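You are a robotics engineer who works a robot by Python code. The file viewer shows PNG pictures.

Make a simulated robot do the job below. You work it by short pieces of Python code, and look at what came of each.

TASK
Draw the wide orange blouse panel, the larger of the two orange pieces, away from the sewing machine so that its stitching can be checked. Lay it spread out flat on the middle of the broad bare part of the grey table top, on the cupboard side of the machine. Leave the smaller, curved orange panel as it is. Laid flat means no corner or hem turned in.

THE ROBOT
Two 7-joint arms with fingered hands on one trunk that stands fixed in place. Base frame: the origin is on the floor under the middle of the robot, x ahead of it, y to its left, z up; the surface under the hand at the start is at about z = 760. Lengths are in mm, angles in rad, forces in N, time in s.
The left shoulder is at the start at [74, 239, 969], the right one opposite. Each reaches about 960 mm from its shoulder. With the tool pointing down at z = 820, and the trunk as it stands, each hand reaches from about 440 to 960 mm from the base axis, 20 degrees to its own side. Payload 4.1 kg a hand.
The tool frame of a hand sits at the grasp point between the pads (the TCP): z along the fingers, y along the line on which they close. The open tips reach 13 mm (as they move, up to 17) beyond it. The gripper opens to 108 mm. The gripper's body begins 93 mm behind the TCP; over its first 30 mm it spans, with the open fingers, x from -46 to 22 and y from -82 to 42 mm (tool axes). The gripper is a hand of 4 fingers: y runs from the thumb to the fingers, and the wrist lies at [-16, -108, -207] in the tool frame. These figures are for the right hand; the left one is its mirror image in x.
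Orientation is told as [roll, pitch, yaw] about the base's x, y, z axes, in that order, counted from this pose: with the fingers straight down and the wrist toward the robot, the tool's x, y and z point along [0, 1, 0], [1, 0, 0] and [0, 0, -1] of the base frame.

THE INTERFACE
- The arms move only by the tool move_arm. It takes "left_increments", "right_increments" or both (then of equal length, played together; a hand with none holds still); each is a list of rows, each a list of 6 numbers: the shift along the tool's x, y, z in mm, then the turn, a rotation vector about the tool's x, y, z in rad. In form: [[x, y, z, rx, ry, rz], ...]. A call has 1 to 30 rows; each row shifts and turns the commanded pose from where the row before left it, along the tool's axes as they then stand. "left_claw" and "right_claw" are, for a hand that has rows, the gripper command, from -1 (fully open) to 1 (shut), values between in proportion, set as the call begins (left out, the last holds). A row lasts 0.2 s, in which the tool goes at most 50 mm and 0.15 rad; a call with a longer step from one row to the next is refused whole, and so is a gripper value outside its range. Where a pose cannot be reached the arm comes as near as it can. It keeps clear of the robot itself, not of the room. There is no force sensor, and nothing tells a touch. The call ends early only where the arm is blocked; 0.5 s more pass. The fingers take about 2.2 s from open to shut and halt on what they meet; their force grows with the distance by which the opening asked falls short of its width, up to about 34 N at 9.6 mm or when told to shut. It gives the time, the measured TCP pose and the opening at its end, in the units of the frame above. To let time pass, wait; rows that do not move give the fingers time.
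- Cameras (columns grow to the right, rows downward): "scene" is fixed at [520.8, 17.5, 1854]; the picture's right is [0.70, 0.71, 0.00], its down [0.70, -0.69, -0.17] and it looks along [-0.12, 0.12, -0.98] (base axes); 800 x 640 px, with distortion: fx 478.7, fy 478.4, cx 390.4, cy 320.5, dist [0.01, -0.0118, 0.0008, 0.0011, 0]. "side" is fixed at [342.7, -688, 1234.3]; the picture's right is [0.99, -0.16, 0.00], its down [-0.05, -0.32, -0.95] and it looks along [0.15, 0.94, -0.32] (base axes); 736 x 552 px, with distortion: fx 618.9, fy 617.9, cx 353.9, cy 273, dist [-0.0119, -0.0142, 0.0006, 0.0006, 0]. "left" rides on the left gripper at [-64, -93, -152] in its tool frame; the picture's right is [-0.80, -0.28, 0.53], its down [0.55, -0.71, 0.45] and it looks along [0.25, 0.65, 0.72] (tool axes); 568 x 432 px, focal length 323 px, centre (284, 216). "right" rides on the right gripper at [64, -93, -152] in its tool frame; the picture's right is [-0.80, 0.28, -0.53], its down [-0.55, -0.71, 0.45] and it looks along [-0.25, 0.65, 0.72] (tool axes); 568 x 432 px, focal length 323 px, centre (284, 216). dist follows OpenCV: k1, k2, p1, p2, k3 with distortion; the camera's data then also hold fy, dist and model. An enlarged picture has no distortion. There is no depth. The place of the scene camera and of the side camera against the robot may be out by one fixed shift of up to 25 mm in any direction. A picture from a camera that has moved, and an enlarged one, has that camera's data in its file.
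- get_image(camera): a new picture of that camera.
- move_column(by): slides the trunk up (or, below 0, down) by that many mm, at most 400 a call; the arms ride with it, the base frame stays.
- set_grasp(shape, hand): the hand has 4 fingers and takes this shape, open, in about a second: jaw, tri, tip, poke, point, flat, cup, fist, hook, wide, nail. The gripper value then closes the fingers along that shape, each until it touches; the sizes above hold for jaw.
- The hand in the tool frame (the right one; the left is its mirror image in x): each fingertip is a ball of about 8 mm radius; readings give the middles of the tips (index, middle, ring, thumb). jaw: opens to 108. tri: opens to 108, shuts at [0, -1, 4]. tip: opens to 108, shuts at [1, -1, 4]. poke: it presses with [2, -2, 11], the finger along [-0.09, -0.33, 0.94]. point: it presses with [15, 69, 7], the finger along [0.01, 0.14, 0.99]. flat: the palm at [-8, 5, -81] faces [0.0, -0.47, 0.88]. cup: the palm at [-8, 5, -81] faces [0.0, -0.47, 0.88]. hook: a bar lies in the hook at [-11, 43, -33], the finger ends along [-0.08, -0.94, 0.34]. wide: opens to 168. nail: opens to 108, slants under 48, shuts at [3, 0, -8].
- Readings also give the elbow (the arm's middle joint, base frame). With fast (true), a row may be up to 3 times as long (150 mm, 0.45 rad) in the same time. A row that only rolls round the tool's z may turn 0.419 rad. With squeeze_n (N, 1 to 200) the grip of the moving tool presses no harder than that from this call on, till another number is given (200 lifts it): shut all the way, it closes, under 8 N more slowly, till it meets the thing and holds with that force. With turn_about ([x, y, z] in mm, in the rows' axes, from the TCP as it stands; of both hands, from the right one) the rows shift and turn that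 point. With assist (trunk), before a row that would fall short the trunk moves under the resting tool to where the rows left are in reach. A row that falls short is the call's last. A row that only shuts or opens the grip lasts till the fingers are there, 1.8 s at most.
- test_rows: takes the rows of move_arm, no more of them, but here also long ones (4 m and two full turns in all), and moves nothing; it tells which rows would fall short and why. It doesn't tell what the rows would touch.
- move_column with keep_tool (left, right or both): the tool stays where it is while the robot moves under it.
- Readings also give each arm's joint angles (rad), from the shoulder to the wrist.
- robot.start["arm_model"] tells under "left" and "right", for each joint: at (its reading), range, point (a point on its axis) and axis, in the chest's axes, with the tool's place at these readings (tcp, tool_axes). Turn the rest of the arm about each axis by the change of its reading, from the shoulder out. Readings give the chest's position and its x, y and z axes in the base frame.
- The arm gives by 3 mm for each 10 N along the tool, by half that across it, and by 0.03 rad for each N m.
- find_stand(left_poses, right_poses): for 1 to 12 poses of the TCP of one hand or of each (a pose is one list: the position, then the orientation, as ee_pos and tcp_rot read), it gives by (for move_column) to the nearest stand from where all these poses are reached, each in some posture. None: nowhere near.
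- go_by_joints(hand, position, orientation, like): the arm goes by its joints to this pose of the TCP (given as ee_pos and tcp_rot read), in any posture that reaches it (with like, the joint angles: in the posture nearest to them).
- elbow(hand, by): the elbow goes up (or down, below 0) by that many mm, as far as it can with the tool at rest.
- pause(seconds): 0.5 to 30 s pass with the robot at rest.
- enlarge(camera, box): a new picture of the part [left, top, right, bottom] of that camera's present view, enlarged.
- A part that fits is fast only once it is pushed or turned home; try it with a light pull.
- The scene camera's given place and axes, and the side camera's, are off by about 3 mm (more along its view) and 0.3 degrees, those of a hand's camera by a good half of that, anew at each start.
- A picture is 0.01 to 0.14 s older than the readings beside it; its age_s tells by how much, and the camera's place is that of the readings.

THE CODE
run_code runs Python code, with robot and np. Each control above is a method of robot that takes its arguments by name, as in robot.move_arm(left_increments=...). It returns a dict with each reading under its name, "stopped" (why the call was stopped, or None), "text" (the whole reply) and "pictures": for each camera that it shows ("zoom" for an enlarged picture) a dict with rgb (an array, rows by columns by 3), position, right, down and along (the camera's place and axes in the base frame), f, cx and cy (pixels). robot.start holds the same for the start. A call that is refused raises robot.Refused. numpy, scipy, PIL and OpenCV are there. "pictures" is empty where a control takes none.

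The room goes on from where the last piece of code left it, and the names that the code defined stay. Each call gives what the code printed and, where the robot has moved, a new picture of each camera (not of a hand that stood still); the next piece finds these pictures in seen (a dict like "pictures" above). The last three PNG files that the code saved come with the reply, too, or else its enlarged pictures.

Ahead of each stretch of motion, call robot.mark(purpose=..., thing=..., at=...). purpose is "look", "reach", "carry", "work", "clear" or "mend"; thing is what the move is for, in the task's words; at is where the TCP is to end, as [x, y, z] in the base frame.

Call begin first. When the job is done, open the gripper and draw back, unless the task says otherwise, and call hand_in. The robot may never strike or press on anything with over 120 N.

Request:
begin()

```text
The code runs in /workdir/runs/start0.
t: 0.0
left_ee_pos: [454.7, 498.7, 1070.7]
left_tcp_rot: [-0.001, 0.001, 0.001]
left_finger_gap: 107.7
left_shape: jaw
left_fingertips: [[-8.7, 61.4, 4.0], [10.1, 61.2, 4.3], [28.0, 62.5, 0.0], [7.2, -61.5, 2.2]]
left_joint angles: [0.197, 1.719, 0.637, 2.021, 1.74, -1.682, 0.585]
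left_elbow: [107.3, 616.0, 1051.1]
right_ee_pos: [696.6, -237.5, 932.6]
right_tcp_rot: [-0.002, 0.002, -0.002]
right_finger_gap: 107.6
right_shape: jaw
right_fingertips: [[8.8, 60.5, 4.3], [-9.9, 61.8, 4.3], [-28.1, 61.5, 0.0], [-7.2, -61.2, 2.4]]
right_joint angles: [1.068, 0.62, -0.269, 1.847, 0.709, -2.016, 0.696]
right_elbow: [423.7, -384.7, 869.5]
trunk travel left (down, up): [-475.0, 465.0]
chest position: [4.5, 2.4, 968.1]
chest axes: [[1.0, -0.001, -0.0035], [0.001, 1.0, -0.0012], [0.0035, 0.0012, 1.0]]
at 0 s; pictures: scene, right, left, side
```

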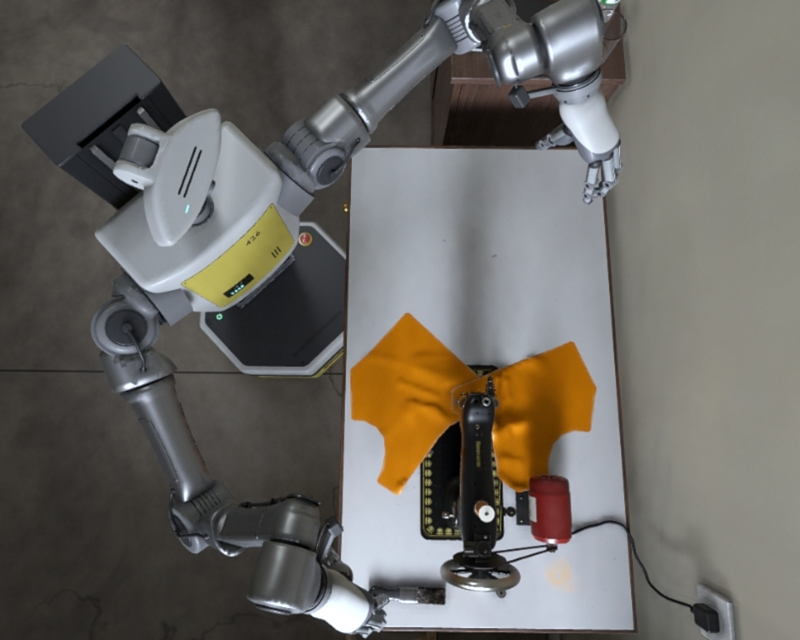

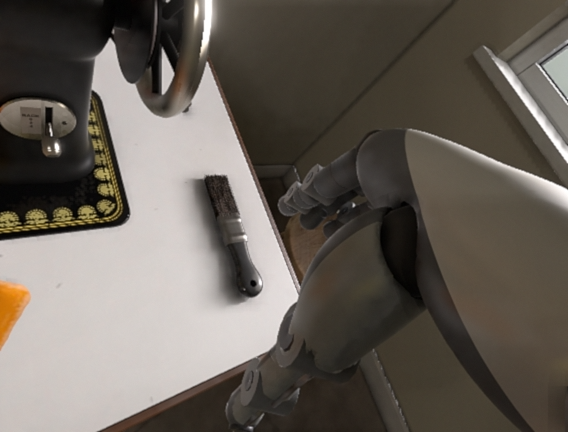

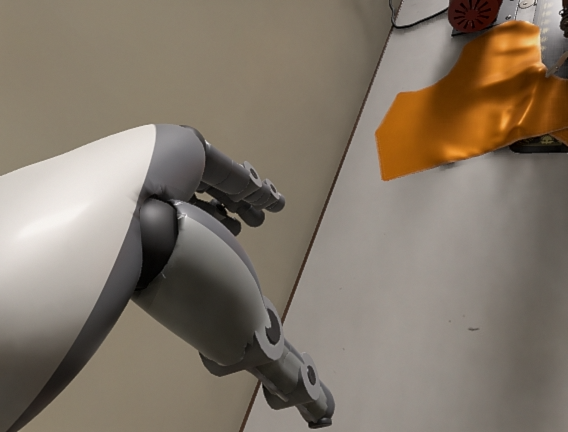

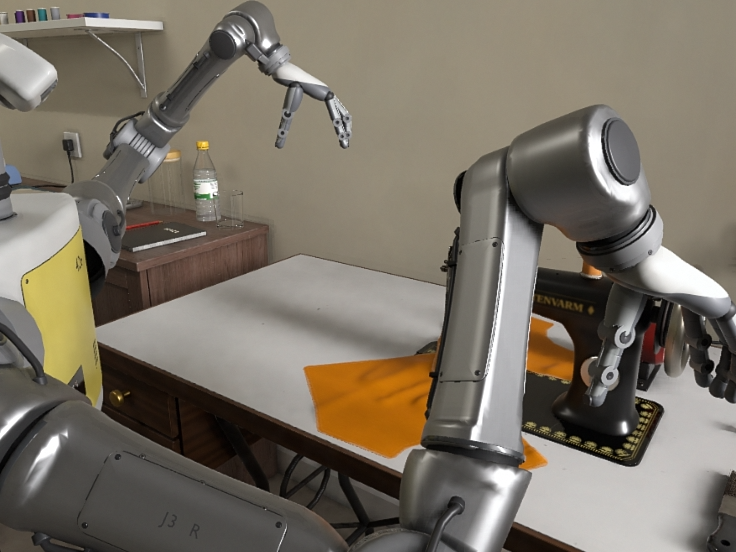

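```python
print(robot.start.keys())
for k,v in robot.start['pictures'].items():
    print(k,{a:(b if a!='rgb' else b.shape) for a,b in v.items()})
print(robot.start['arm_model'])
a=robot.enlarge(camera='scene',box=[335,295,615,519])
b=robot.enlarge(camera='scene',box=[430,350,530,430])
c=robot.enlarge(camera='side',box=[290,290,590,515])
```

```text
dict_keys(['stopped', 'text', 't', 'left_ee_pos', 'left_tcp_rot', 'left_finger_gap', 'left_shape', 'left_fingertips', 'left_joint angles', 'left_elbow', 'right_ee_pos', 'right_tcp_rot', 'right_finger_gap', 'right_shape', 'right_fingertips', 'right_joint angles', 'right_elbow', 'trunk travel left (down, up)', 'chest position', 'chest axes', 'pictures', 'arm_model'])
scene {'position': array([ 520.8,   17.5, 1854. ]), 'right': array([0.7023, 0.7119, 0.    ]), 'down': array([ 0.7011, -0.6916, -0.1739]), 'along': array([-0.1238,  0.1221, -0.9848]), 'f': 478.7, 'cx': 390.4, 'cy': 320.5, 'fy': 478.4, 'dist': array([ 0.01  , -0.0118,  0.0008,  0.0011,  0.    ]), 'model': 'radial', 'age_s': 0.058, 'rgb': (640, 800, 3)}
right {'position': array([ 605.2, -172.2, 1082.9]), 'right': array([ 0.2837, -0.7971,  0.5331]), 'down': array([-0.7068, -0.5495, -0.4454]), 'along': array([ 0.648 , -0.2504, -0.7193]), 'f': 322.8, 'cx': 284.0, 'cy': 216.0, 'age_s': 0.046, 'rgb': (432, 568, 3)}
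left {'position': array([ 362.5,  434.4, 1223.1]), 'right': array([-0.2836, -0.7982, -0.5315]), 'down': array([-0.7066,  0.5486, -0.4469]), 'along': array([ 0.6482,  0.2488, -0.7196]), 'f': 322.8, 'cx': 284.0, 'cy': 216.0, 'age_s': 0.022, 'rgb': (432, 568, 3)}
side {'position': array([ 342.7, -688. , 1234.3]), 'right': array([ 0.9875, -0.1574,  0.    ]), 'down': array([-0.0506, -0.3176, -0.9469]), 'along': array([ 0.149 ,  0.9351, -0.3216]), 'f': 618.9, 'cx': 353.9, 'cy': 273.0, 'fy': 617.9, 'dist': array([-0.0119, -0.0142,  0.0006,  0.0006,  0.    ]), 'model': 'radial', 'age_s': 0.077, 'rgb': (552, 736, 3)}
{'left': {'at': [0.19705, 1.71985, 0.63739, 2.02109, 1.74027, -1.6832, 0.58503], 'range': [[-1.15192, 2.96706], [-0.40143, 2.56563], [-2.56563, 2.56563], [0.03491, 2.51327], [-2.86234, 2.86234], [-2.00713, 2.00713], [-3.00197, 3.00197]], 'point': [[66.6, 164.5, 0.7], [70.9, 238.0, 1.2], [74.2, 351.4, 18.8], [103.1, 612.0, 82.7], [175.6, 580.3, 159.4], [336.8, 511.3, 314.0], [370.2, 511.4, 270.3]], 'axis': [[0.001, -0.955, -0.2967], [0.98, -0.0581, 0.1903], [-0.0289, -0.9879, -0.1525], [0.7414, 0.0811, -0.6661], [-0.591, 0.5492, -0.5909], [-0.4384, -0.8335, -0.3362], [-0.6066, -0.0016, 0.795]], 'slides': [False, False, False, False, False, False, False], 'tcp': [446.3, 495.5, 107.7], 'tool_axes': [[-0.0007, 1.0, 0.0015], [1.0, 0.0007, 0.006], [0.006, 0.0015, -1.0]]}, 'right': {'at': [1.06814, 0.61959, -0.26965, 1.84603, 0.70913, -2.01586, 0.69708], 'range': [[-1.15192, 2.96706], [-0.40143, 2.56563], [-2.56563, 2.56563], [0.03491, 2.51327], [-2.86234, 2.86234], [-2.00713, 2.00713], [-3.00197, 3.00197]], 'point': [[66.7, -166.8, 0.3], [85.7, -237.1, 11.1], [181.4, -287.0, -28.2], [421.5, -388.5, -97.8], [481.9, -336.5, -21.6], [580.0, -256.6, 174.9], [613.4, -256.5, 131.2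]], 'axis': [[-0.001, -0.9557, 0.2944], [-0.4788, -0.258, -0.8392], [0.8331, -0.4349, -0.3417], [-0.1392, -0.7628, 0.6314], [0.2887, 0.5787, 0.7628], [0.5112, -0.7668, 0.3882], [0.6064, 0.0017, -0.7952]], 'slides': [False, False, False, False, False, False, False], 'tcp': [689.4, -240.0, -31.4], 'tool_axes': [[-0.0009, 1.0, 0.0014], [1.0, 0.0009, 0.0057], [0.0057, 0.0014, -1.0]]}}
at 0 s; pictures: 002_zoom.png, 003_zoom.png, 004_zoom.png
```

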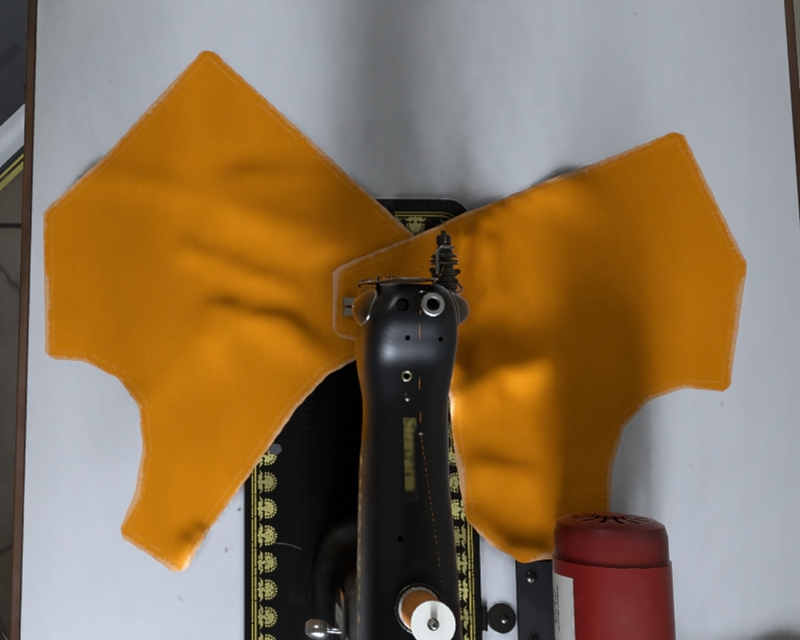

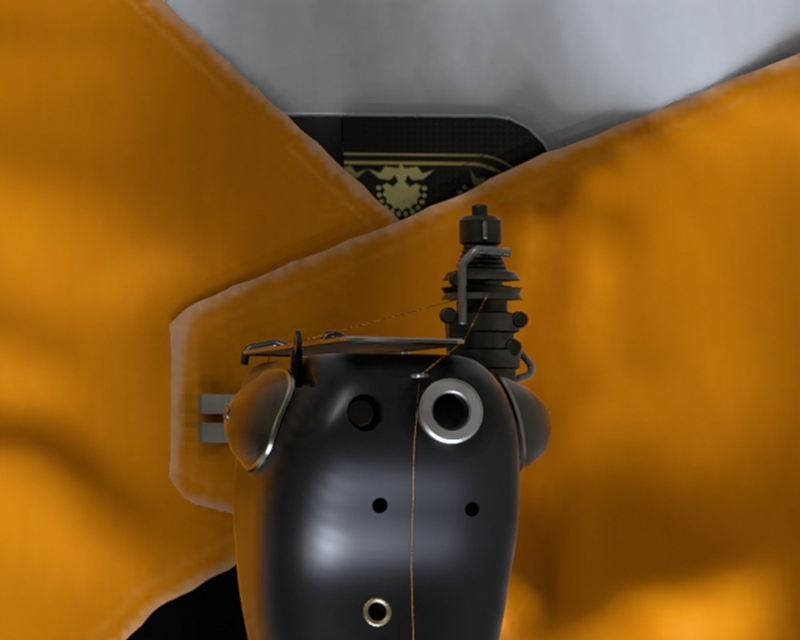

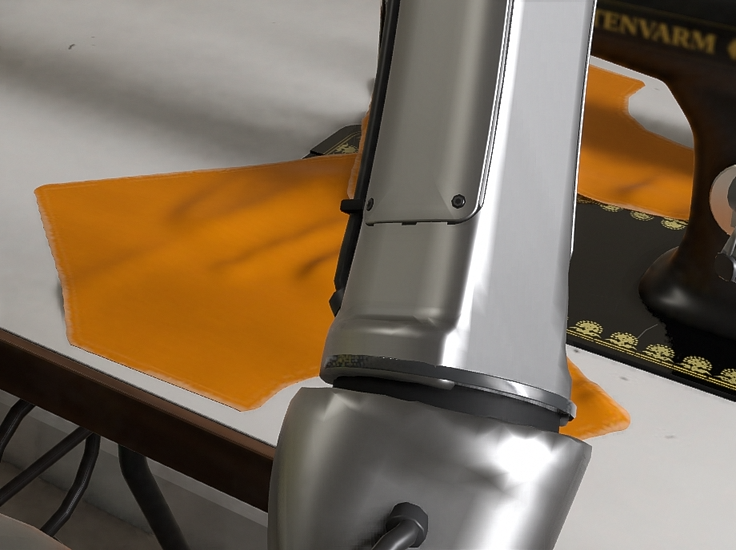

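```python
import cv2
from PIL import Image
def proj(cam,P):
    P=np.asarray(P,float).reshape(-1,3)-cam['position']
    x=P@cam['right'];y=P@cam['down'];z=P@cam['along']
    u=x/z;v=y/z
    if cam.get('dist') is not None:
        k1,k2,p1,p2,k3=cam['dist']; r2=u*u+v*v
        s=1+k1*r2+k2*r2**2+k3*r2**3
        u,v=u*s+2*p1*u*v+p2*(r2+2*u*u), v*s+p1*(r2+2*v*v)+2*p2*u*v
    return np.stack([cam['f']*u+cam['cx'],cam.get('fy',cam['f'])*v+cam['cy']],1)
def ray(cam,px):
    px=np.asarray(px,float).reshape(-1,2)
    K=np.array([[cam['f'],0,cam['cx']],[0,cam.get('fy',cam['f']),cam['cy']],[0,0,1]])
    d=cam.get('dist'); d=np.zeros(5) if d is None else np.array(d,float)
    n=cv2.undistortPoints(px.reshape(-1,1,2),K,d).reshape(-1,2)
    return n[:,:1]*cam['right']+n[:,1:]*cam['down']+cam['along']
def onz(cam,px,z):
    r=ray(cam,px); t=(z-cam['position'][2])/r[:,2]
    return cam['position']+r*t[:,None]
def tri(obs):
    A=np.zeros((3,3));b=np.zeros(3)
    for cam,px in obs:
        r=ray(cam,px)[0]; r/=np.linalg.norm(r); M=np.eye(3)-np.outer(r,r)
        A+=M;b+=M@cam['position']
    P=np.linalg.solve(A,b)
    return P,[ (proj(c,P)[0]-np.array(p)).round(1) for c,p in obs]
S0=robot.start['pictures']
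A0=a['pictures']['zoom'];B0=b['pictures']['zoom'];C0=c['pictures']['zoom']
print({k:v for k,v in A0.items() if k!='rgb'})
print('near corner',tri([(A0,(207,51)),(C0,(35,188))]))
print('near corner2',tri([(A0,(45,210)),(C0,(68,344))]))
print('near corner3',tri([(A0,(48,357)),(C0,(247,411))]))
print('near corner4',tri([(A0,(182,571)),(C0,(630,422))]))
print('table far left',tri([(S0['scene'],(600,150)),(S0['side'],(300,254))]))
print('far piece corner',tri([(A0,(682,133)),(S0['left'],(385,181))]))
print(onz(S0['scene'],[(352,148),(600,150),(634,630),(340,628)],760).round())
d=robot.enlarge(camera='left',box=[428,0,568,180])
e=robot.enlarge(camera='left',box=[360,0,568,200])
f=robot.enlarge(camera='scene',box=[330,130,650,386])
```

```text
{'position': array([ 520.8,   17.5, 1854. ]), 'right': array([0.7023, 0.7119, 0.    ]), 'down': array([ 0.7011, -0.6916, -0.1739]), 'along': array([-0.1238,  0.1221, -0.9848]), 'f': 1369.4, 'cx': 158.9, 'cy': 72.9, 'age_s': 0.058}
near corner (array([401.08680677, 190.39493966, 779.54105221]), [array([0.7, 1.1]), array([-1.6, -0.2])])
near corner2 (array([402.87931866,  10.31741913, 778.50709459]), [array([1.7, 2.4]), array([-4.3, -0.4])])
near corner3 (array([485.23987562, -65.96476021, 780.50971102]), [array([1. , 1.8]), array([-3.1, -0.2])])
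near corner4 (array([ 669.19185374, -103.6311613 ,  779.91077325]), [array([0.9, 2.6]), array([-4.1,  0. ])])
table far left (array([443.23435607, 809.29502652, 777.51210025]), [array([0. , 0.1]), array([-0.1, -0. ])])
far piece corner (array([707.07538913, 406.74682914, 776.50889529]), [array([-8.5,  1.4]), array([-3.9, -0.5])])
[[   7.  390.  760.]
 [ 442.  822.  760.]
 [1202.   54.  760.]
 [ 772. -378.  760.]]
at 0 s; pictures: 005_zoom.png, 006_zoom.png, 007_zoom.png
```

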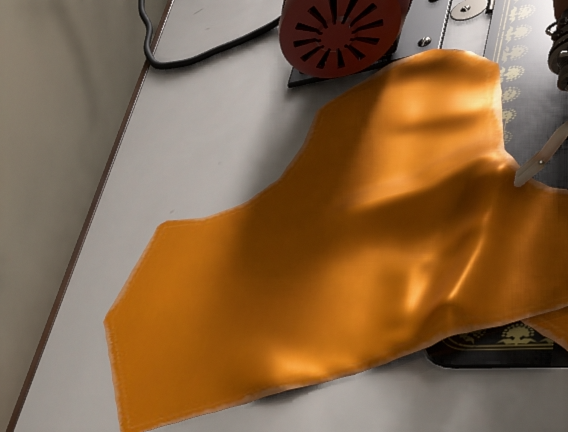

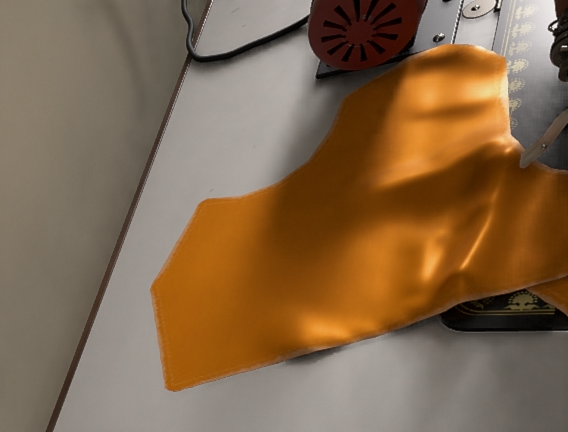

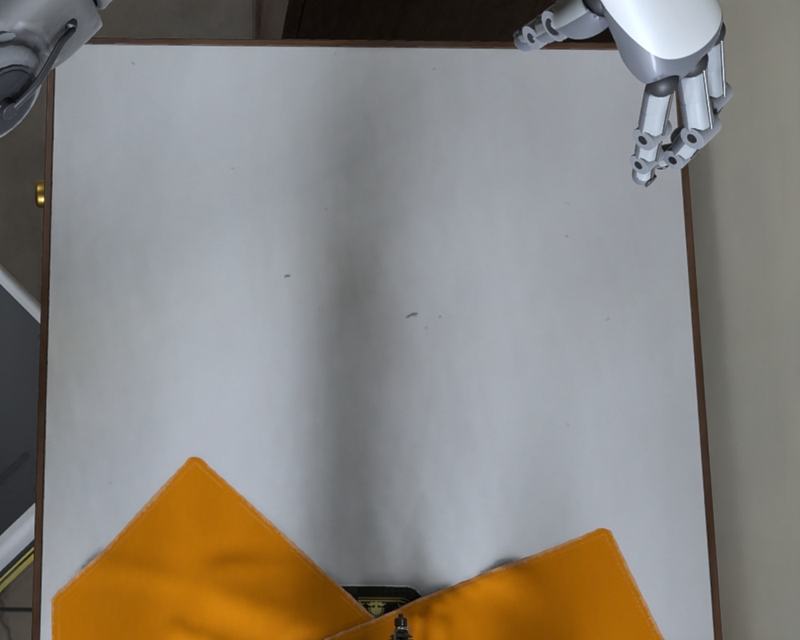

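```python
Z={}
Z['r1']=robot.enlarge(camera='right',box=[0,150,300,378])['pictures']['zoom']
Z['s1']=robot.enlarge(camera='scene',box=[335,470,535,630])['pictures']['zoom']
Z['l1']=robot.enlarge(camera='left',box=[300,150,568,354])['pictures']['zoom']
Z['l0']=e['pictures']['zoom']; Z['s0']=f['pictures']['zoom']
```

```text
at 0 s; pictures: 008_zoom.png, 009_zoom.png, 010_zoom.png
```

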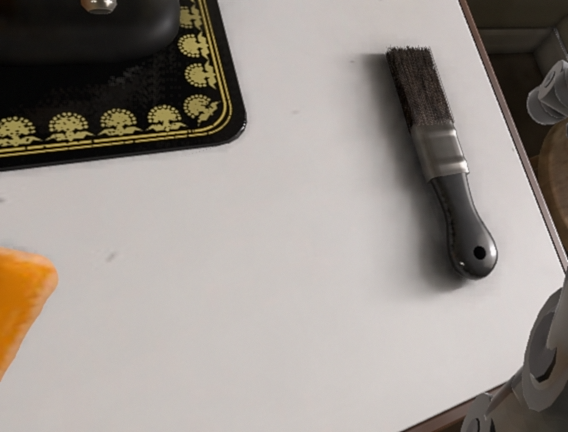

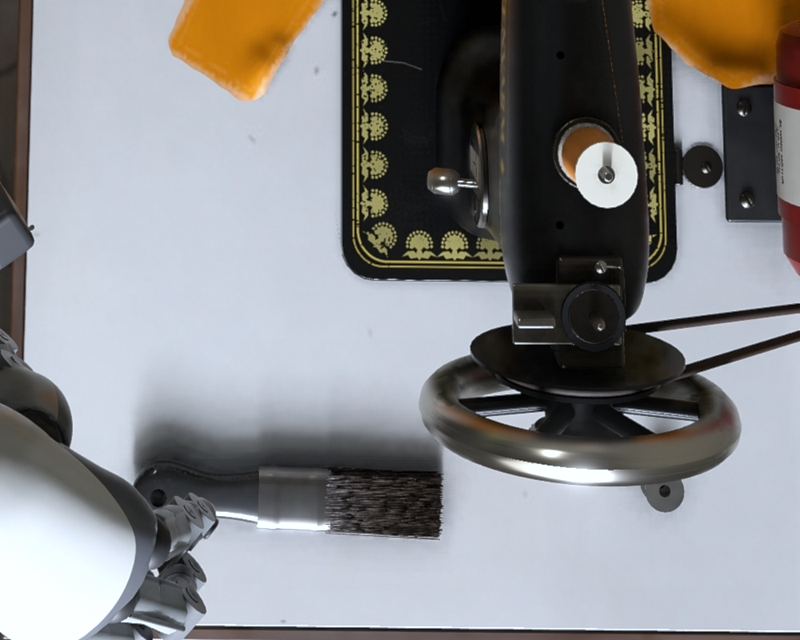

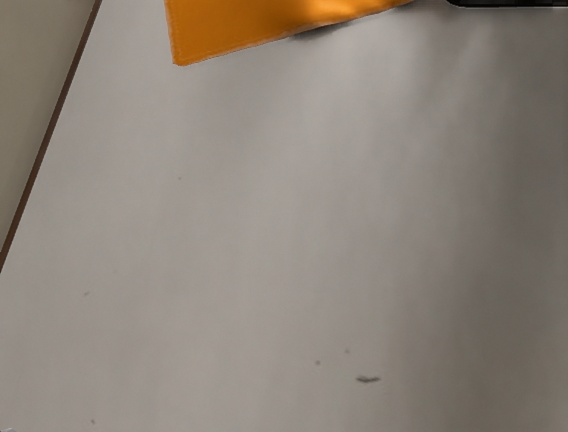

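```python
from scipy.optimize import least_squares
def sh(cam,s):
    c=dict(cam); c['position']=cam['position']+np.array(s); return c
pairs=[(Z['s0'],(411.5,315),Z['l1'],(368,379)),(Z['s0'],(607,319),Z['l1'],(86,294)),(Z['s0'],(567,425),Z['l1'],(180,178)),
(Z['s0'],(440,316.5),Z['l1'],(317,363)),(Z['s0'],(426,328),Z['l1'],(347,351.5)),(A0,(682,133),Z['l1'],(176,65)),
(Z['s1'],(251,138),Z['r1'],(111,257)),(Z['s1'],(370,332),Z['r1'],(296,112)),(Z['s1'],(317,70),Z['r1'],(1,200)),(Z['s1'],(254,99),Z['r1'],(55,268))]
for z in (755,760,765):
    print(z)
    for c1,p1,c2,p2 in pairs:
        print((onz(c2,p2,z)-onz(c1,p1,778))[0].round(1), onz(c2,p2,z)[0].round())
def res(x):
    s=x[:3]; z=778+s[2]
    return np.concatenate([(onz(c2,p2,z)-onz(sh(c1,s),p1,z))[0,:2] for c1,p1,c2,p2 in pairs])
r=least_squares(res,[0,0,-10]);print(r.x,r.fun.round(1))
```

```text
755
[  7.9  -7.8 -23. ] [455. 423. 755.]
[  9.6  -4.6 -23. ] [588. 554. 755.]
[ 10.2  -6.3 -23. ] [630. 450. 755.]
[  7.7  -7.  -23. ] [474. 442. 755.]
[  7.5  -7.6 -23. ] [473. 424. 755.]
[ 10.4  -8.7 -23. ] [721. 403. 755.]
[  7.4  -2.5 -23. ] [ 687. -120.  755.]
[  8.9  -3.3 -23. ] [ 801. -145.  755.]
[  7.5  -3.  -23. ] [688. -71. 755.]
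[  6.4  -3.3 -23. ] [ 673. -106.  755.]
760
[  6.9  -7.7 -18. ] [454. 423. 760.]
[  7.2  -5.9 -18. ] [585. 553. 760.]
[  7.4  -6.5 -18. ] [627. 450. 760.]
[  6.5  -7.1 -18. ] [473. 442. 760.]
[  6.3  -7.4 -18. ] [471. 424. 760.]
[  6.5  -8.4 -18. ] [717. 403. 760.]
[  6.1  -3.3 -18. ] [ 686. -121.  760.]
[  5.9  -3.7 -18. ] [ 798. -145.  760.]
[  6.2  -4.5 -18. ] [686. -73. 760.]
[  5.3  -4.3 -18. ] [ 672. -107.  760.]
765
[  5.9  -7.6 -13. ] [453. 424. 765.]
[  4.8  -7.2 -13. ] [583. 551. 765.]
[  4.5  -6.7 -13. ] [624. 450. 765.]
[  5.3  -7.1 -13. ] [472. 442. 765.]
[  5.2  -7.3 -13. ] [470. 424. 765.]
[  2.7  -8.1 -13. ] [713. 404. 765.]
[  4.9  -4.1 -13. ] [ 685. -122.  765.]
[  2.9  -4.1 -13. ] [ 795. -146.  765.]
[  4.9  -6.1 -13. ] [685. -74. 765.]
[  4.3  -5.3 -13. ] [ 671. -108.  765.]
[  5.0946282   -6.21046845 -14.45212605] [ 1.1 -1.4  0.4 -0.6  0.3 -0.4  0.6 -0.9  0.4 -1.2 -1.3 -2.   0.1  2.4
 -1.3  2.2  0.2  0.6 -0.5  1.2]
at 0 s; pictures: none, as the robot has not moved
```

```python
SH=np.array([5.7,-6.2,-16.]); ZT=762.
def fx(cam): return sh(cam,SH)
tc=onz(fx(S0['scene']),[(352,148),(600,150),(634,630),(340,628)],ZT);print(tc.round())
U=np.array([0.7023,0.7119,0]);V=np.array([-0.7119,0.7023,0])
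def uv(P): P=np.asarray(P,float); return np.stack([P@U,P@V],-1)
def xy(u,v,z=ZT): return U*u+V*v+np.array([0,0,z])
print(uv(tc).round())
def rect(cam,ur=(240,940),vr=(-560,320),z=ZT,s=1.0,grid=True):
    us=np.arange(ur[0],ur[1],1/s);vs=np.arange(vr[1],vr[0],-1/s)
    uu,vv=np.meshgrid(us,vs)
    P=uu[...,None]*U+vv[...,None]*V+np.array([0,0,z])
    px=proj(cam,P.reshape(-1,3)).reshape(uu.shape+(2,)).astype(np.float32)
    im=cv2.remap(np.ascontiguousarray(cam['rgb']),px[...,0],px[...,1],cv2.INTER_CUBIC)
    if grid:
        g=im.copy()
        for u in range(int(np.ceil(ur[0]/50)*50),ur[1],50):
            x=int((u-ur[0])*s);cv2.line(g,(x,0),(x,g.shape[0]),(0,255,255),1);cv2.putText(im,str(u),(x+2,12),0,0.4,(255,0,0),1)
        for v in range(int(np.ceil(vr[0]/50)*50),vr[1],50):
            y=int((vr[1]-v)*s);cv2.line(g,(0,y),(g.shape[1],y),(0,255,255),1);cv2.putText(im,str(v),(2,y-2),0,0.4,(255,0,0),1)
        im=cv2.addWeighted(im,0.75,g,0.25,0)
    return im
Z['all']=robot.enlarge(camera='scene',box=[250,130,730,514])['pictures']['zoom']
im=rect(fx(Z['all']),s=1.2);Image.fromarray(im).save('r0.png')
im=rect(fx(A0),ur=(260,880),vr=(-600,-120),s=1.8,z=766);Image.fromarray(im).save('r1.png')
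```

```text
[[  21.  378.  762.]
 [ 449.  803.  762.]
 [1197.   48.  762.]
 [ 773. -377.  762.]]
[[ 284.  250.]
 [ 887.  244.]
 [ 875. -819.]
 [ 274. -815.]]
at 0 s; pictures: r0.png, r1.png
```

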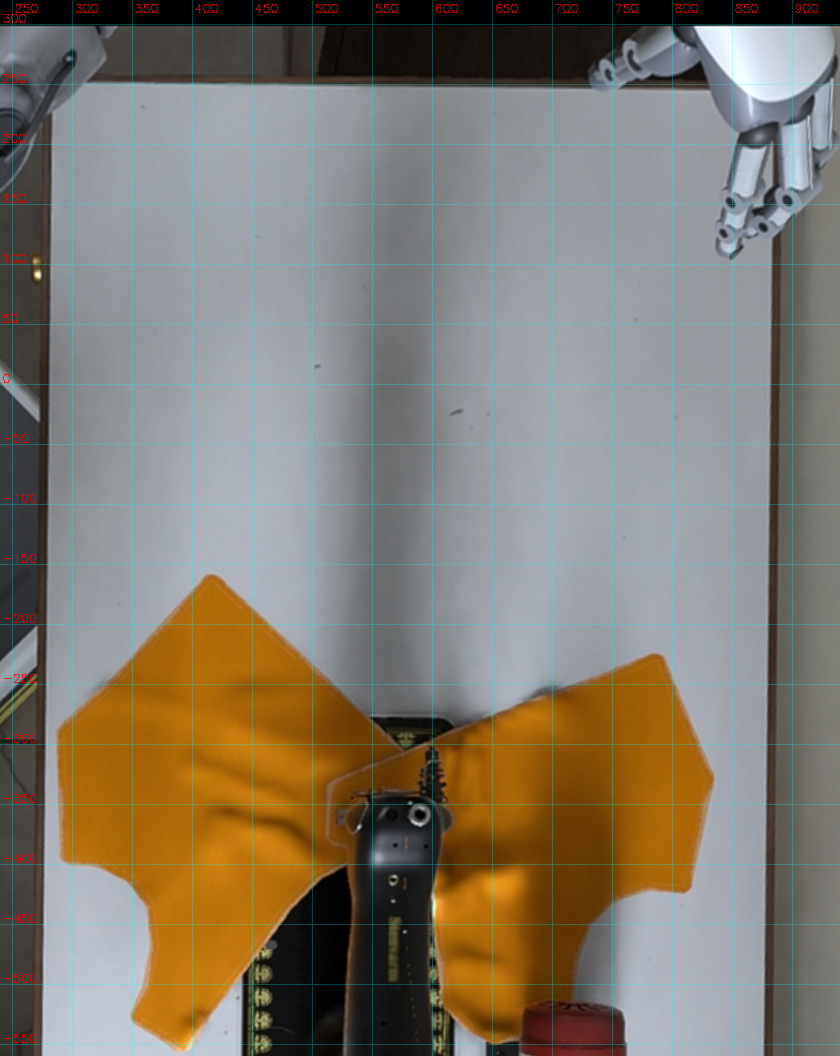

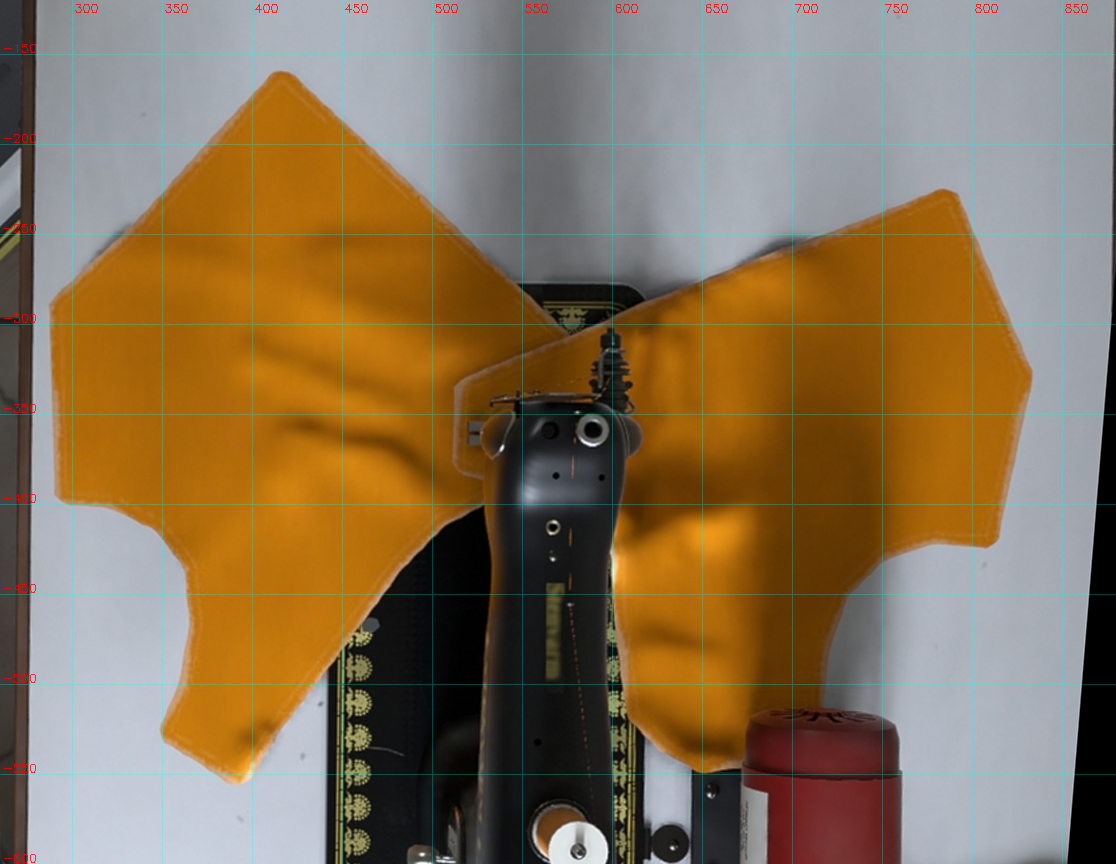

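```python
im=rect(fx(A0),ur=(260,880),vr=(-600,-120),s=2,z=766,grid=False)
hsv=cv2.cvtColor(im,cv2.COLOR_RGB2HSV)
m=(hsv[...,0]>8)&(hsv[...,0]<24)&(hsv[...,1]>150)&(hsv[...,2]>60)
def P2(u,v): return [int((u-260)*2),int((-120-v)*2)]
far=np.zeros(m.shape,np.uint8);cv2.fillPoly(far,[np.array([P2(*p) for p in [(577,-305),(513,-333),(513,-380),(535,-388),(560,-400),(560,-560),(860,-560),(860,-200),(600,-200)]])],1)
print('far',(m&(far>0)).sum()/4,'near',(m&(far==0)).sum()/4)
def area(p):
    p=np.array(p,float);return abs(np.sum(p[:,0]*np.roll(p[:,1],-1)-p[:,1]*np.roll(p[:,0],-1)))/2
print(area([(415,-160),(288,-290),(292,-398),(340,-408),(365,-440),(365,-495),(349,-528),(392,-555),(480,-440),(505,-410),(530,-400),(580,-380),(600,-330)]))
print(area([(785,-225),(833,-327),(812,-422),(770,-422),(735,-445),(718,-490),(712,-530),(650,-548),(610,-520),(600,-430),(580,-400),(513,-380),(513,-333)]))
g=robot.enlarge(camera='left',box=[500,20,568,120])
h=robot.enlarge(camera='side',box=[400,230,560,380])
i=robot.enlarge(camera='scene',box=[345,305,485,500])
```

```text
far 50668.75 near 58472.75
63650.5
56590.5
at 0 s; pictures: 012_zoom.png, 013_zoom.png, 014_zoom.png
```

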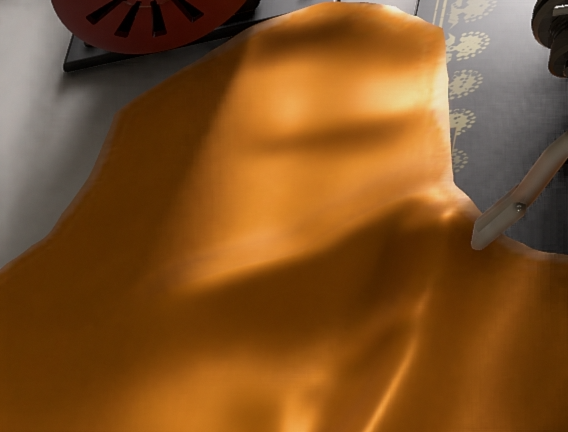

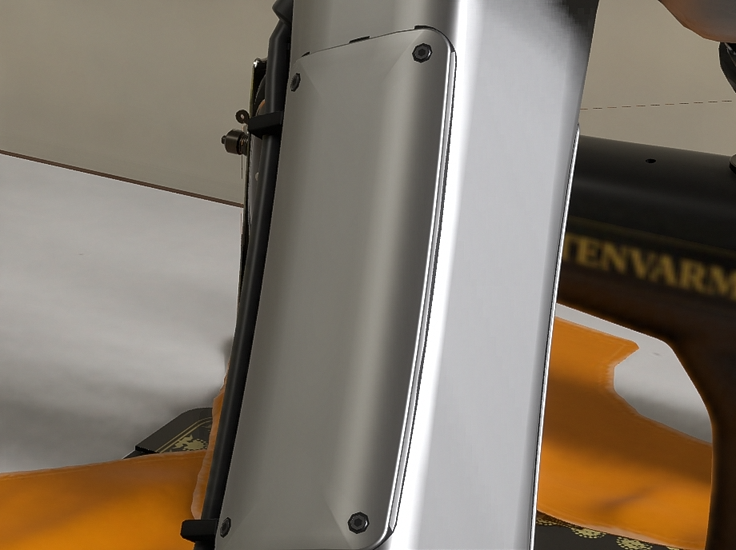

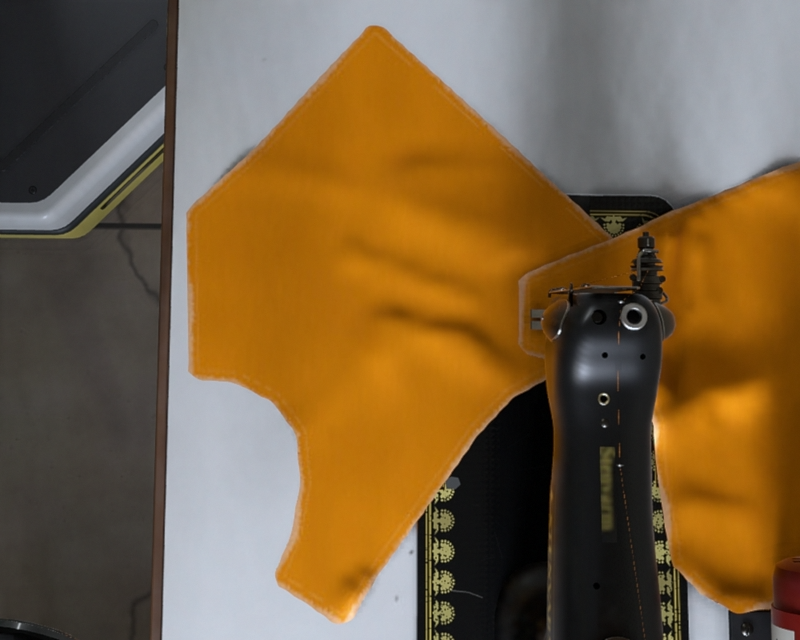

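```python
from scipy.spatial.transform import Rotation as Ro, Slerp
R0=np.array([[0,1,0],[1,0,0],[0,0,-1.]]).T
def Rm(rpy): return Ro.from_euler('xyz',rpy).as_matrix()@R0
def rpy_of(R): return Ro.from_matrix(R@R0.T).as_euler('xyz')
def rows_from(p,R,poses):
    rows=[]
    for q,Q in poses:
        rows.append([float(x) for x in list(R.T@(np.asarray(q)-p))+list(Ro.from_matrix(R.T@Q).as_rotvec())]); p,R=np.asarray(q,float),Q
    return rows
def line(p,R,q,Q,n,ease=True):
    sl=Slerp([0,1],Ro.from_matrix([R,Q])); t=np.arange(1,n+1)/n
    if ease: t=0.5*t+0.5*(3*t*t-2*t**3)
    t=np.clip(t,0,1)
    return [(p+(np.asarray(q)-p)*s,sl(s).as_matrix()) for s in t]
cmd={'left':(np.array(robot.start['left_ee_pos']),Rm(robot.start['left_tcp_rot']))}
way=[xy(437,-215,815),xy(437,-215,778),xy(432,-100,778),xy(520,10,778),xy(605,110,778),xy(605,110,900)]
print(np.round(way))
for yaw in (0.0,0.35,0.7):
    print(yaw,robot.find_stand(left_poses=[list(map(float,w))+[0,0,yaw] for w in way])['text'])
    rows=rows_from(*cmd['left'],[(w,Rm([0,0,yaw])) for w in way])
    print(robot.test_rows(left_increments=rows)['text'])
```

```text
[[460. 160. 815.]
 [460. 160. 778.]
 [375. 237. 778.]
 [358. 377. 778.]
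 [347. 508. 778.]
 [347. 508. 900.]]
0.0 by: -200.0
left hand would fall short: row 1, 2, 3, 4, 5, 6 (row 1: joint 1, 4 at its end (1 is at the shoulder); short by 189.0 mm and 0.0 rad; another posture of the arm reaches the last pose; with assist the robot looks for a place from which the rows are in reach)
left fingertips at the last pose, as now bent (base frame): [[407.0, 498.0, 898.0], [408.0, 517.0, 898.0], [408.0, 535.0, 902.0], [285.0, 514.0, 899.0]]
0.35 by: -100.0
left hand would fall short: row 1, 2, 3, 4, 5, 6 (row 1: joint 4 at its end (1 is at the shoulder); short by 208.0 mm and 0.175 rad; another posture of the arm reaches the last pose; with assist the robot looks for a place from which the rows are in reach)
left fingertips at the last pose, as now bent (base frame): [[406.0, 520.0, 898.0], [400.0, 538.0, 898.0], [394.0, 555.0, 902.0], [286.0, 493.0, 899.0]]
0.7 by: -100.0
left hand would fall short: row 1, 2, 3, 4, 5, 6 (row 1: joint 4 at its end (1 is at the shoulder); short by 211.0 mm and 0.349 rad; another posture of the arm reaches the last pose; with assist the robot looks for a place from which the rows are in reach)
left fingertips at the last pose, as now bent (base frame): [[398.0, 539.0, 898.0], [387.0, 555.0, 898.0], [375.0, 568.0, 902.0], [294.0, 473.0, 899.0]]
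at 0 s; pictures: scene, side
```

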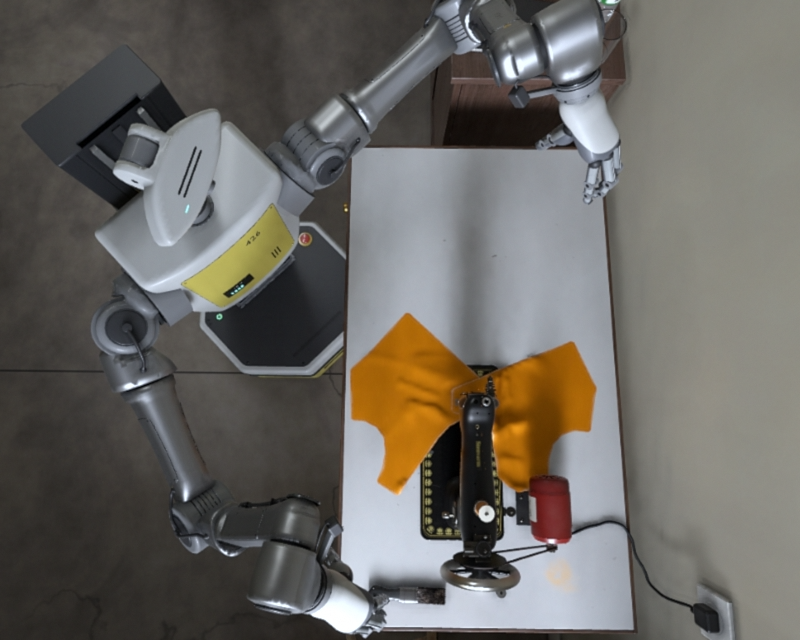

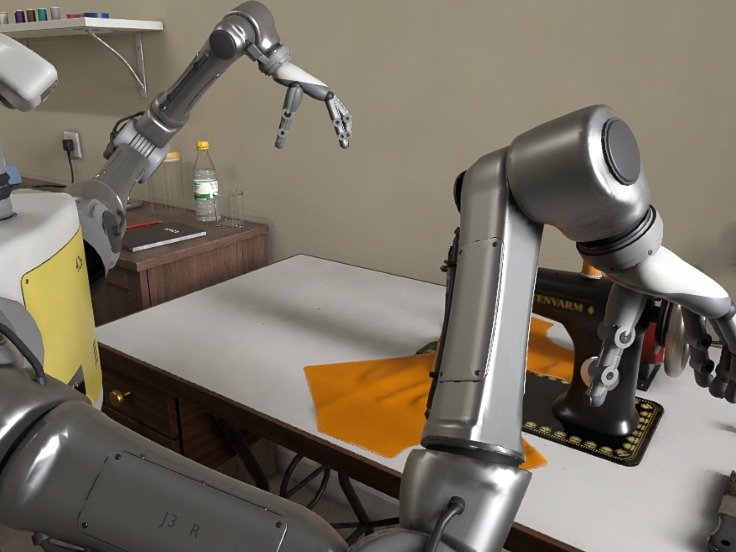

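```python
AM=robot.start['arm_model']; CH=np.array(robot.start['chest position']); CA=np.array(robot.start['chest axes']).T
def fk(side,q,dz=0):
    m=AM[side]; R=np.eye(3); t=np.zeros(3); pts=[]
    for i in range(7):
        p=np.array(m['point'][i]); a=np.array(m['axis'][i]); a=a/np.linalg.norm(a)
        pts.append(R@p+t)
        Ri=Ro.from_rotvec(a*(q[i]-m['at'][i])).as_matrix()
        t=t+R@(p-Ri@p); R=R@Ri
    o=CH+[0,0,dz]
    return CA@(R@np.array(m['tcp'])+t)+o, CA@R@np.array(m['tool_axes']).T, np.array([CA@p+o for p in pts])
def ik(side,p,R,q0,dz,w=3):
    rg=np.array(AM[side]['range']); q0=np.clip(q0,rg[:,0]+1e-3,rg[:,1]-1e-3)
    def f(q):
        a,b,_=fk(side,q,dz)
        return np.concatenate([a-p,200*Ro.from_matrix(b@R.T).as_rotvec(),w*(q-q0),30*np.maximum(0,0.2-np.minimum(q-rg[:,0],rg[:,1]-q))])
    r=least_squares(f,q0,bounds=(rg[:,0],rg[:,1]),max_nfev=40)
    return r.x,np.linalg.norm(r.fun[:6]),np.minimum(r.x-rg[:,0],rg[:,1]-r.x).min()
q0=np.array(AM['left']['at'])
print(fk('left',q0)[0])
for dz in (-200,-100,200,300,400):
  for yaw in (-0.5,0,0.5):
    q=q0.copy(); p,R=cmd['left']; p=p+[0,0,dz]; out=[]
    for w in way[:5]:
        for pp,RR in line(p,R,w,Rm([0,0,yaw]),3,False):
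            q,e,mg=ik('left',pp,RR,q,dz)
        p,R=w,Rm([0,0,yaw]); out.append((round(e),round(mg,2)))
        if w is way[2]: qq=q.copy()
    print(dz,yaw,out,qq.round(2),fk('left',qq,dz)[2][3].round())
```

```text
[ 451.67245  497.58294 1073.64335]
-200 -0.5 [(0, np.float64(0.17)), (0, np.float64(0.1)), (17, np.float64(0.0)), (1, np.float64(0.07)), (0, np.float64(0.2))] [-0.81  1.99  1.54  2.51  1.98 -1.15  0.76] [113. 582. 936.]
-200 0 [(0, np.float64(0.13)), (1, np.float64(0.06)), (33, np.float64(0.0)), (15, np.float64(0.0)), (0, np.float64(0.16))] [-0.75  2.13  1.53  2.51  1.89 -1.4   1.36] [146. 556. 971.]
-200 0.5 [(1, np.float64(0.01)), (1, np.float64(0.01)), (29, np.float64(0.0)), (28, np.float64(0.0)), (1, np.float64(0.05))] [-0.71  2.31  1.53  2.51  1.93 -1.66  1.95] [ 183.  515. 1009.]
-100 -0.5 [(1, np.float64(0.0)), (7, np.float64(0.0)), (54, np.float64(0.0)), (19, np.float64(0.0)), (0, np.float64(0.2))] [-1.05  2.04  1.4   2.51  1.83 -0.96  0.66] [ 137.  581. 1029.]
-100 0 [(8, np.float64(0.0)), (16, np.float64(0.0)), (72, np.float64(0.0)), (50, np.float64(0.0)), (1, np.float64(0.03))] [-1.04  2.2   1.46  2.51  1.7  -1.26  1.35] [ 187.  552. 1053.]
-100 0.5 [(4, np.float64(0.0)), (13, np.float64(0.0)), (67, np.float64(0.0)), (64, np.float64(0.0)), (19, np.float64(0.0))] [-1.    2.41  1.48  2.51  1.75 -1.59  2.02] [ 244.  501. 1083.]
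200 -0.5 [(76, np.float64(0.0)), (106, np.float64(0.0)), (61, np.float64(0.0)), (21, np.float64(0.0)), (29, np.float64(0.0))] [-1.15  2.57  0.17  2.33 -0.72 -0.49  2.59] [ 292.  493. 1336.]
200 0 [(91, np.float64(0.0)), (118, np.float64(0.0)), (75, np.float64(0.0)), (28, np.float64(0.0)), (3, np.float64(0.05))] [-1.15  2.57  0.17  2.47 -0.28 -0.71  2.61] [ 292.  493. 1336.]
200 0.5 [(111, np.float64(0.0)), (135, np.float64(0.0)), (93, np.float64(0.0)), (39, np.float64(0.0)), (10, np.float64(0.0))] [-1.15  2.57  0.22  2.51  0.07 -0.79  2.81] [ 293.  491. 1337.]
300 -0.5 [(159, np.float64(0.0)), (191, np.float64(0.0)), (149, np.float64(0.0)), (114, np.float64(0.0)), (97, np.float64(0.0))] [-1.15  2.57  0.13  2.24 -0.9  -0.39  2.77] [ 291.  493. 1436.]
300 0 [(167, np.float64(0.0)), (198, np.float64(0.0)), (157, np.float64(0.0)), (118, np.float64(0.0)), (93, np.float64(0.0))] [-1.15  2.57  0.1   2.35 -0.42 -0.54  2.74] [ 291.  494. 1436.]
300 0.5 [(180, np.float64(0.0)), (209, np.float64(0.0)), (168, np.float64(0.0)), (123, np.float64(0.0)), (98, np.float64(0.0))] [-1.15  2.57  0.14  2.45 -0.   -0.66  2.86] [ 291.  493. 1436.]
400 -0.5 [(246, np.float64(0.0)), (279, np.float64(0.0)), (242, np.float64(0.0)), (210, np.float64(0.0)), (0, np.float64(0.77))] [-1.15  2.57  0.11  2.19 -0.99 -0.34  2.86] [ 291.  494. 1536.]
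400 0 [(251, np.float64(0.0)), (284, np.float64(0.0)), (247, np.float64(0.0)), (212, np.float64(0.0)), (0, np.float64(0.89))] [-1.15  2.57  0.06  2.29 -0.5  -0.45  2.82] [ 290.  495. 1536.]
400 0.5 [(260, np.float64(0.0)), (291, np.float64(0.0)), (253, np.float64(0.0)), (215, np.float64(0.0)), (0, np.float64(0.71))] [-1.15  2.57  0.08  2.38 -0.08 -0.54  2.91] [ 290.  495. 1536.]
at 0 s; pictures: none, as the robot has not moved
```

```python
import time
rng=np.random.default_rng(0)
def fk_fast_setup(side):
    m=AM[side]; return np.array(m['point']),np.array([np.array(a)/np.linalg.norm(a) for a in m['axis']]),np.array(m['at']),np.array(m['tcp']),np.array(m['tool_axes']).T,np.array(m['range'])
FS={s:fk_fast_setup(s) for s in ('left','right')}
def rod(a,t):
    K=np.array([[0,-a[2],a[1]],[a[2],0,-a[0]],[-a[1],a[0],0]]);return np.eye(3)+np.sin(t)*K+(1-np.cos(t))*K@K
def fkj(side,q,dz):
    P,Ax,at,tcp,TA,rg=FS[side];R=np.eye(3);t=np.zeros(3);pts=[];axs=[]
    for i in range(7):
        pts.append(R@P[i]+t);axs.append(R@Ax[i]);Ri=rod(Ax[i],q[i]-at[i]);t=t+R@(P[i]-Ri@P[i]);R=R@Ri
    o=CH+[0,0,dz];p=CA@(R@tcp+t)+o;pts=np.array(pts)@CA.T+o;axs=np.array(axs)@CA.T
    return p,CA@R@TA,pts,np.vstack([np.cross(axs,p-pts).T,200*axs.T])
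def ik2(side,p,R,q,dz,it=40):
    rg=FS[side][5];q=np.array(q,float)
    for k in range(it):
        a,b,pts,J=fkj(side,q,dz);e=np.concatenate([p-a,200*cv2.Rodrigues(R@b.T)[0].ravel()])
        if np.linalg.norm(e)<0.3 and k>2:break
        g=np.maximum(0,0.3-(q-rg[:,0]))-np.maximum(0,0.3-(rg[:,1]-q))
        w=np.ones(7)
        for _ in range(2):
            Jw=J*w;Jp=Jw.T@np.linalg.inv(Jw@Jw.T+25*np.eye(6));dq=Jp@e+(np.eye(7)-Jp@Jw)@(g*w)*0.2
            dq*=min(1,0.3/max(1e-9,np.abs(dq).max()))
            bad=(q+dq<rg[:,0])|(q+dq>rg[:,1])
            if not bad.any():break
            w[bad]=0
        q=np.clip(q+dq,rg[:,0],rg[:,1])
    return q,np.linalg.norm(e),np.minimum(q-rg[:,0],rg[:,1]-q).min(),pts
def follow(side,q,dz,poses):
    out=[]
    for p,R in poses:
        q,e,mg,pts=ik2(side,p,R,q,dz);out.append((q,e,mg,pts))
    return out
t0=time.time()
def path(yaw,way):
    R=Rm([0,0,yaw]);ps=[(way[0],R)]
    for a_,b_ in zip(way[:-1],way[1:]): ps+=line(a_,R,b_,R,3,False)
    return ps
for side,dzs,yaws in (('left',(-250,200,300,400),(-0.6,0,0.6)),('right',(0,100,200),(0.4,0.8,1.2))):
  for dz in dzs:
    for yaw in yaws:
        best=None
        for k in range(5):
            q=FS[side][2] if k==0 else (FS['right'][2]+rng.normal(0,0.5,7))
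            o=follow(side,q,dz,path(yaw,way[1:5])); sc=max(x[1] for x in o)-10*min(x[2] for x in o)
            if best is None or sc<best[0]:best=(sc,o)
        o=best[1];print(side,dz,yaw,'err',round(max(x[1] for x in o)),'mg',round(min(x[2] for x in o),2),o[0][0].round(2),o[0][3][3].round(),o[3][3][3].round(),o[-1][3][3].round())
print(time.time()-t0)
```

```text
left -250 -0.6 err 0 mg 0.04 [-0.12  2.5   0.73  2.28  2.25 -0.69  0.53] [ 121.  454. 1033.] [ 80. 570. 916.] [ 84. 624. 697.]
left -250 0 err 10 mg 0.01 [-0.2   2.54  0.89  2.36  1.89 -0.99  1.41] [ 138.  440. 1039.] [136. 561. 917.] [ -6. 616. 761.]
left -250 0.6 err 52 mg 0.0 [ 2.04  1.17 -1.18  2.41  1.82 -1.92  2.23] [325. 453. 957.] [290. 527. 891.] [ 12. 615. 789.]
left 200 -0.6 err 0 mg 0.06 [ 1.21  1.14 -2.04  2.33 -0.01 -0.8   1.64] [ 345.  524. 1156.] [ 248.  587. 1172.] [-1.000e+00  6.180e+02  1.181e+03]
left 200 0 err 19 mg 0.0 [ 0.23  0.62 -0.88  2.37  0.01 -1.66  1.09] [182. 439. 858.] [ 36.  89. 817.] [166. 251. 796.]
left 200 0.6 err 0 mg 0.02 [ 0.08  0.08 -0.64  2.17 -0.54 -1.92  1.01] [128. 250. 788.] [ 22. 288. 790.] [-28. 359. 816.]
left 300 -0.6 err 0 mg 0.19 [-0.09  0.24 -0.41  2.14  0.27 -1.32 -0.11] [ 65. 321. 893.] [-34. 375. 924.] [ -67.  523. 1045.]
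left 300 0 err 0 mg 0.2 [-0.19 -0.08 -0.37  2.07 -0.3  -1.3   0.24] [ 30. 196. 889.] [-61. 245. 907.] [-92. 437. 979.]
left 300 0.6 err 0 mg 0.25 [ 0.04  0.25 -0.78  1.98 -0.44 -1.71  1.33] [109. 314. 893.] [ 11. 383. 917.] [ -72.  535. 1065.]
left 400 -0.6 err 0 mg 0.53 [ 0.19  0.73 -1.06  1.86  0.12 -0.75  0.67] [ 157.  474. 1075.] [  71.  530. 1116.] [  56.  606. 1250.]
left 400 0 err 0 mg 0.53 [ 0.11  0.57 -1.02  1.83 -0.23 -1.11  1.24] [ 130.  425. 1036.] [  46.  490. 1077.] [  -7.  581. 1208.]
left 400 0.6 err 0 mg 0.53 [ 0.04  0.3  -0.87  1.72 -0.42 -1.47  1.54] [108. 332. 997.] [  20.  402. 1024.] [ -29.  545. 1156.]
right 0 0.4 err 89 mg 0.0 [ 1.21  0.17 -1.13  2.16  0.64 -1.92  1.46] [ 448. -197.  843.] [ 438. -104.  877.] [ 247.   96. 1134.]
right 0 0.8 err 36 mg 0.01 [ 1.05  0.16 -0.98  2.17  0.65 -1.78  0.94] [ 425. -210.  793.] [ 418. -125.  811.] [ 331.   66. 1050.]
right 0 1.2 err 0 mg 0.03 [ 0.88  0.   -0.74  2.11  0.73 -1.83  0.35] [ 380. -173.  734.] [ 372. -114.  748.] [ 333.   64. 1053.]
right 100 0.4 err 147 mg 0.01 [ 1.22  0.25 -1.44  2.1   0.54 -1.65  1.63] [ 451. -225.  947.] [ 430. -123.  939.] [ 362.   41. 1062.]
right 100 0.8 err 108 mg 0.0 [ 0.35 -0.4  -0.73  1.96 -0.11 -1.81  0.03] [195. -62. 749.] [193. -61. 748.] [ 326.   70. 1151.]
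right 100 1.2 err 68 mg 0.02 [ 0.61 -0.05 -0.8   2.03  0.5  -1.72  0.12] [ 304. -171.  765.] [ 279. -118.  764.] [ 361.   43. 1077.]
right 200 0.4 err 181 mg 0.0 [ 2.08 -0.07 -2.41  1.96  0.46 -0.77  2.83] [ 406.  -32. 1295.] [ 367.   26. 1278.] [ 364.   19. 1085.]
right 200 0.8 err 182 mg 0.0 [ 0.63  0.13 -1.16  1.93  0.24 -1.45  0.7 ] [ 312. -234.  864.] [ 282. -162.  852.] [ 364.   17. 1079.]
right 200 1.2 err 158 mg 0.04 [ 0.48  0.   -0.9   1.9   0.42 -1.48  0.03] [ 263. -199.  835.] [ 227. -144.  828.] [ 372.    2. 1068.]
2.7249069213867188
at 0 s; pictures: none, as the robot has not moved
```

```python
dz=380; hover=xy(437,-212,850); print(hover)
qh,e_,mg,pts=ik2('left',hover,Rm([0,0,0.05]),[0.15,0.7,-1.0,1.9,-0.15,-1.15,1.24],dz);print(qh.round(2),e_,mg)
for s in np.linspace(0,1,11):
    p,R,pts,_=fkj('left',q0+(qh-q0)*s,dz);print(round(s,1),p.round(),uv(p).round(),rpy_of(R).round(2),pts[3].round(),pts[5].round())
o=follow('left',qh,dz,path(0.05,way));print([round(x[2],2) for x in o])
print(robot.find_stand(left_poses=[list(map(float,w))+[0,0,0.05] for w in way])['text'])
```

```text
[457.8279 162.2127 850.    ]
[ 0.16  0.64 -1.01  2.11 -0.14 -1.39  1.24] 9.608701638836114e-05 0.403692920879561
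0.0 [ 452.  498. 1454.] [671.  28.] [ 0. -0. -0.] [ 109.  614. 1430.] [ 343.  514. 1660.]
0.1 [ 484.  531. 1379.] [718.  29.] [-0.02  0.05  0.14] [ 120.  620. 1386.] [ 383.  538. 1591.]
0.2 [ 507.  551. 1299.] [748.  26.] [-0.01  0.09  0.25] [ 130.  621. 1341.] [ 417.  547. 1515.]
0.3 [ 522.  555. 1216.] [762.  18.] [0.02 0.13 0.33] [ 138.  615. 1295.] [ 443.  541. 1436.]
0.4 [ 530.  543. 1135.] [759.   3.] [0.05 0.16 0.38] [ 145.  605. 1250.] [ 460.  520. 1357.]
0.5 [ 533.  514. 1058.] [740. -18.] [0.09 0.17 0.39] [ 151.  589. 1207.] [ 468.  484. 1281.]
0.6 [530. 469. 990.] [706. -48.] [0.11 0.17 0.37] [ 154.  569. 1166.] [ 465.  436. 1213.]
0.7 [521. 409. 933.] [658. -84.] [0.12 0.15 0.32] [ 156.  543. 1127.] [ 452.  377. 1154.]
0.8 [507. 337. 889.] [ 596. -125.] [0.11 0.12 0.25] [ 157.  514. 1092.] [ 428.  311. 1108.]
0.9 [486. 253. 861.] [ 522. -169.] [0.06 0.07 0.15] [ 155.  481. 1060.] [ 393.  241. 1075.]
1.0 [458. 162. 850.] [ 437. -212.] [0.   0.   0.05] [ 152.  446. 1033.] [ 349.  173. 1057.]
[np.float64(0.51), np.float64(0.55), np.float64(0.58), np.float64(0.62), np.float64(0.56), np.float64(0.51), np.float64(0.47), np.float64(0.47), np.float64(0.49), np.float64(0.53), np.float64(0.59), np.float64(0.66), np.float64(0.75), np.float64(0.64), np.float64(0.53), np.float64(0.45)]
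by: -200.0
at 0 s; pictures: scene, side
```

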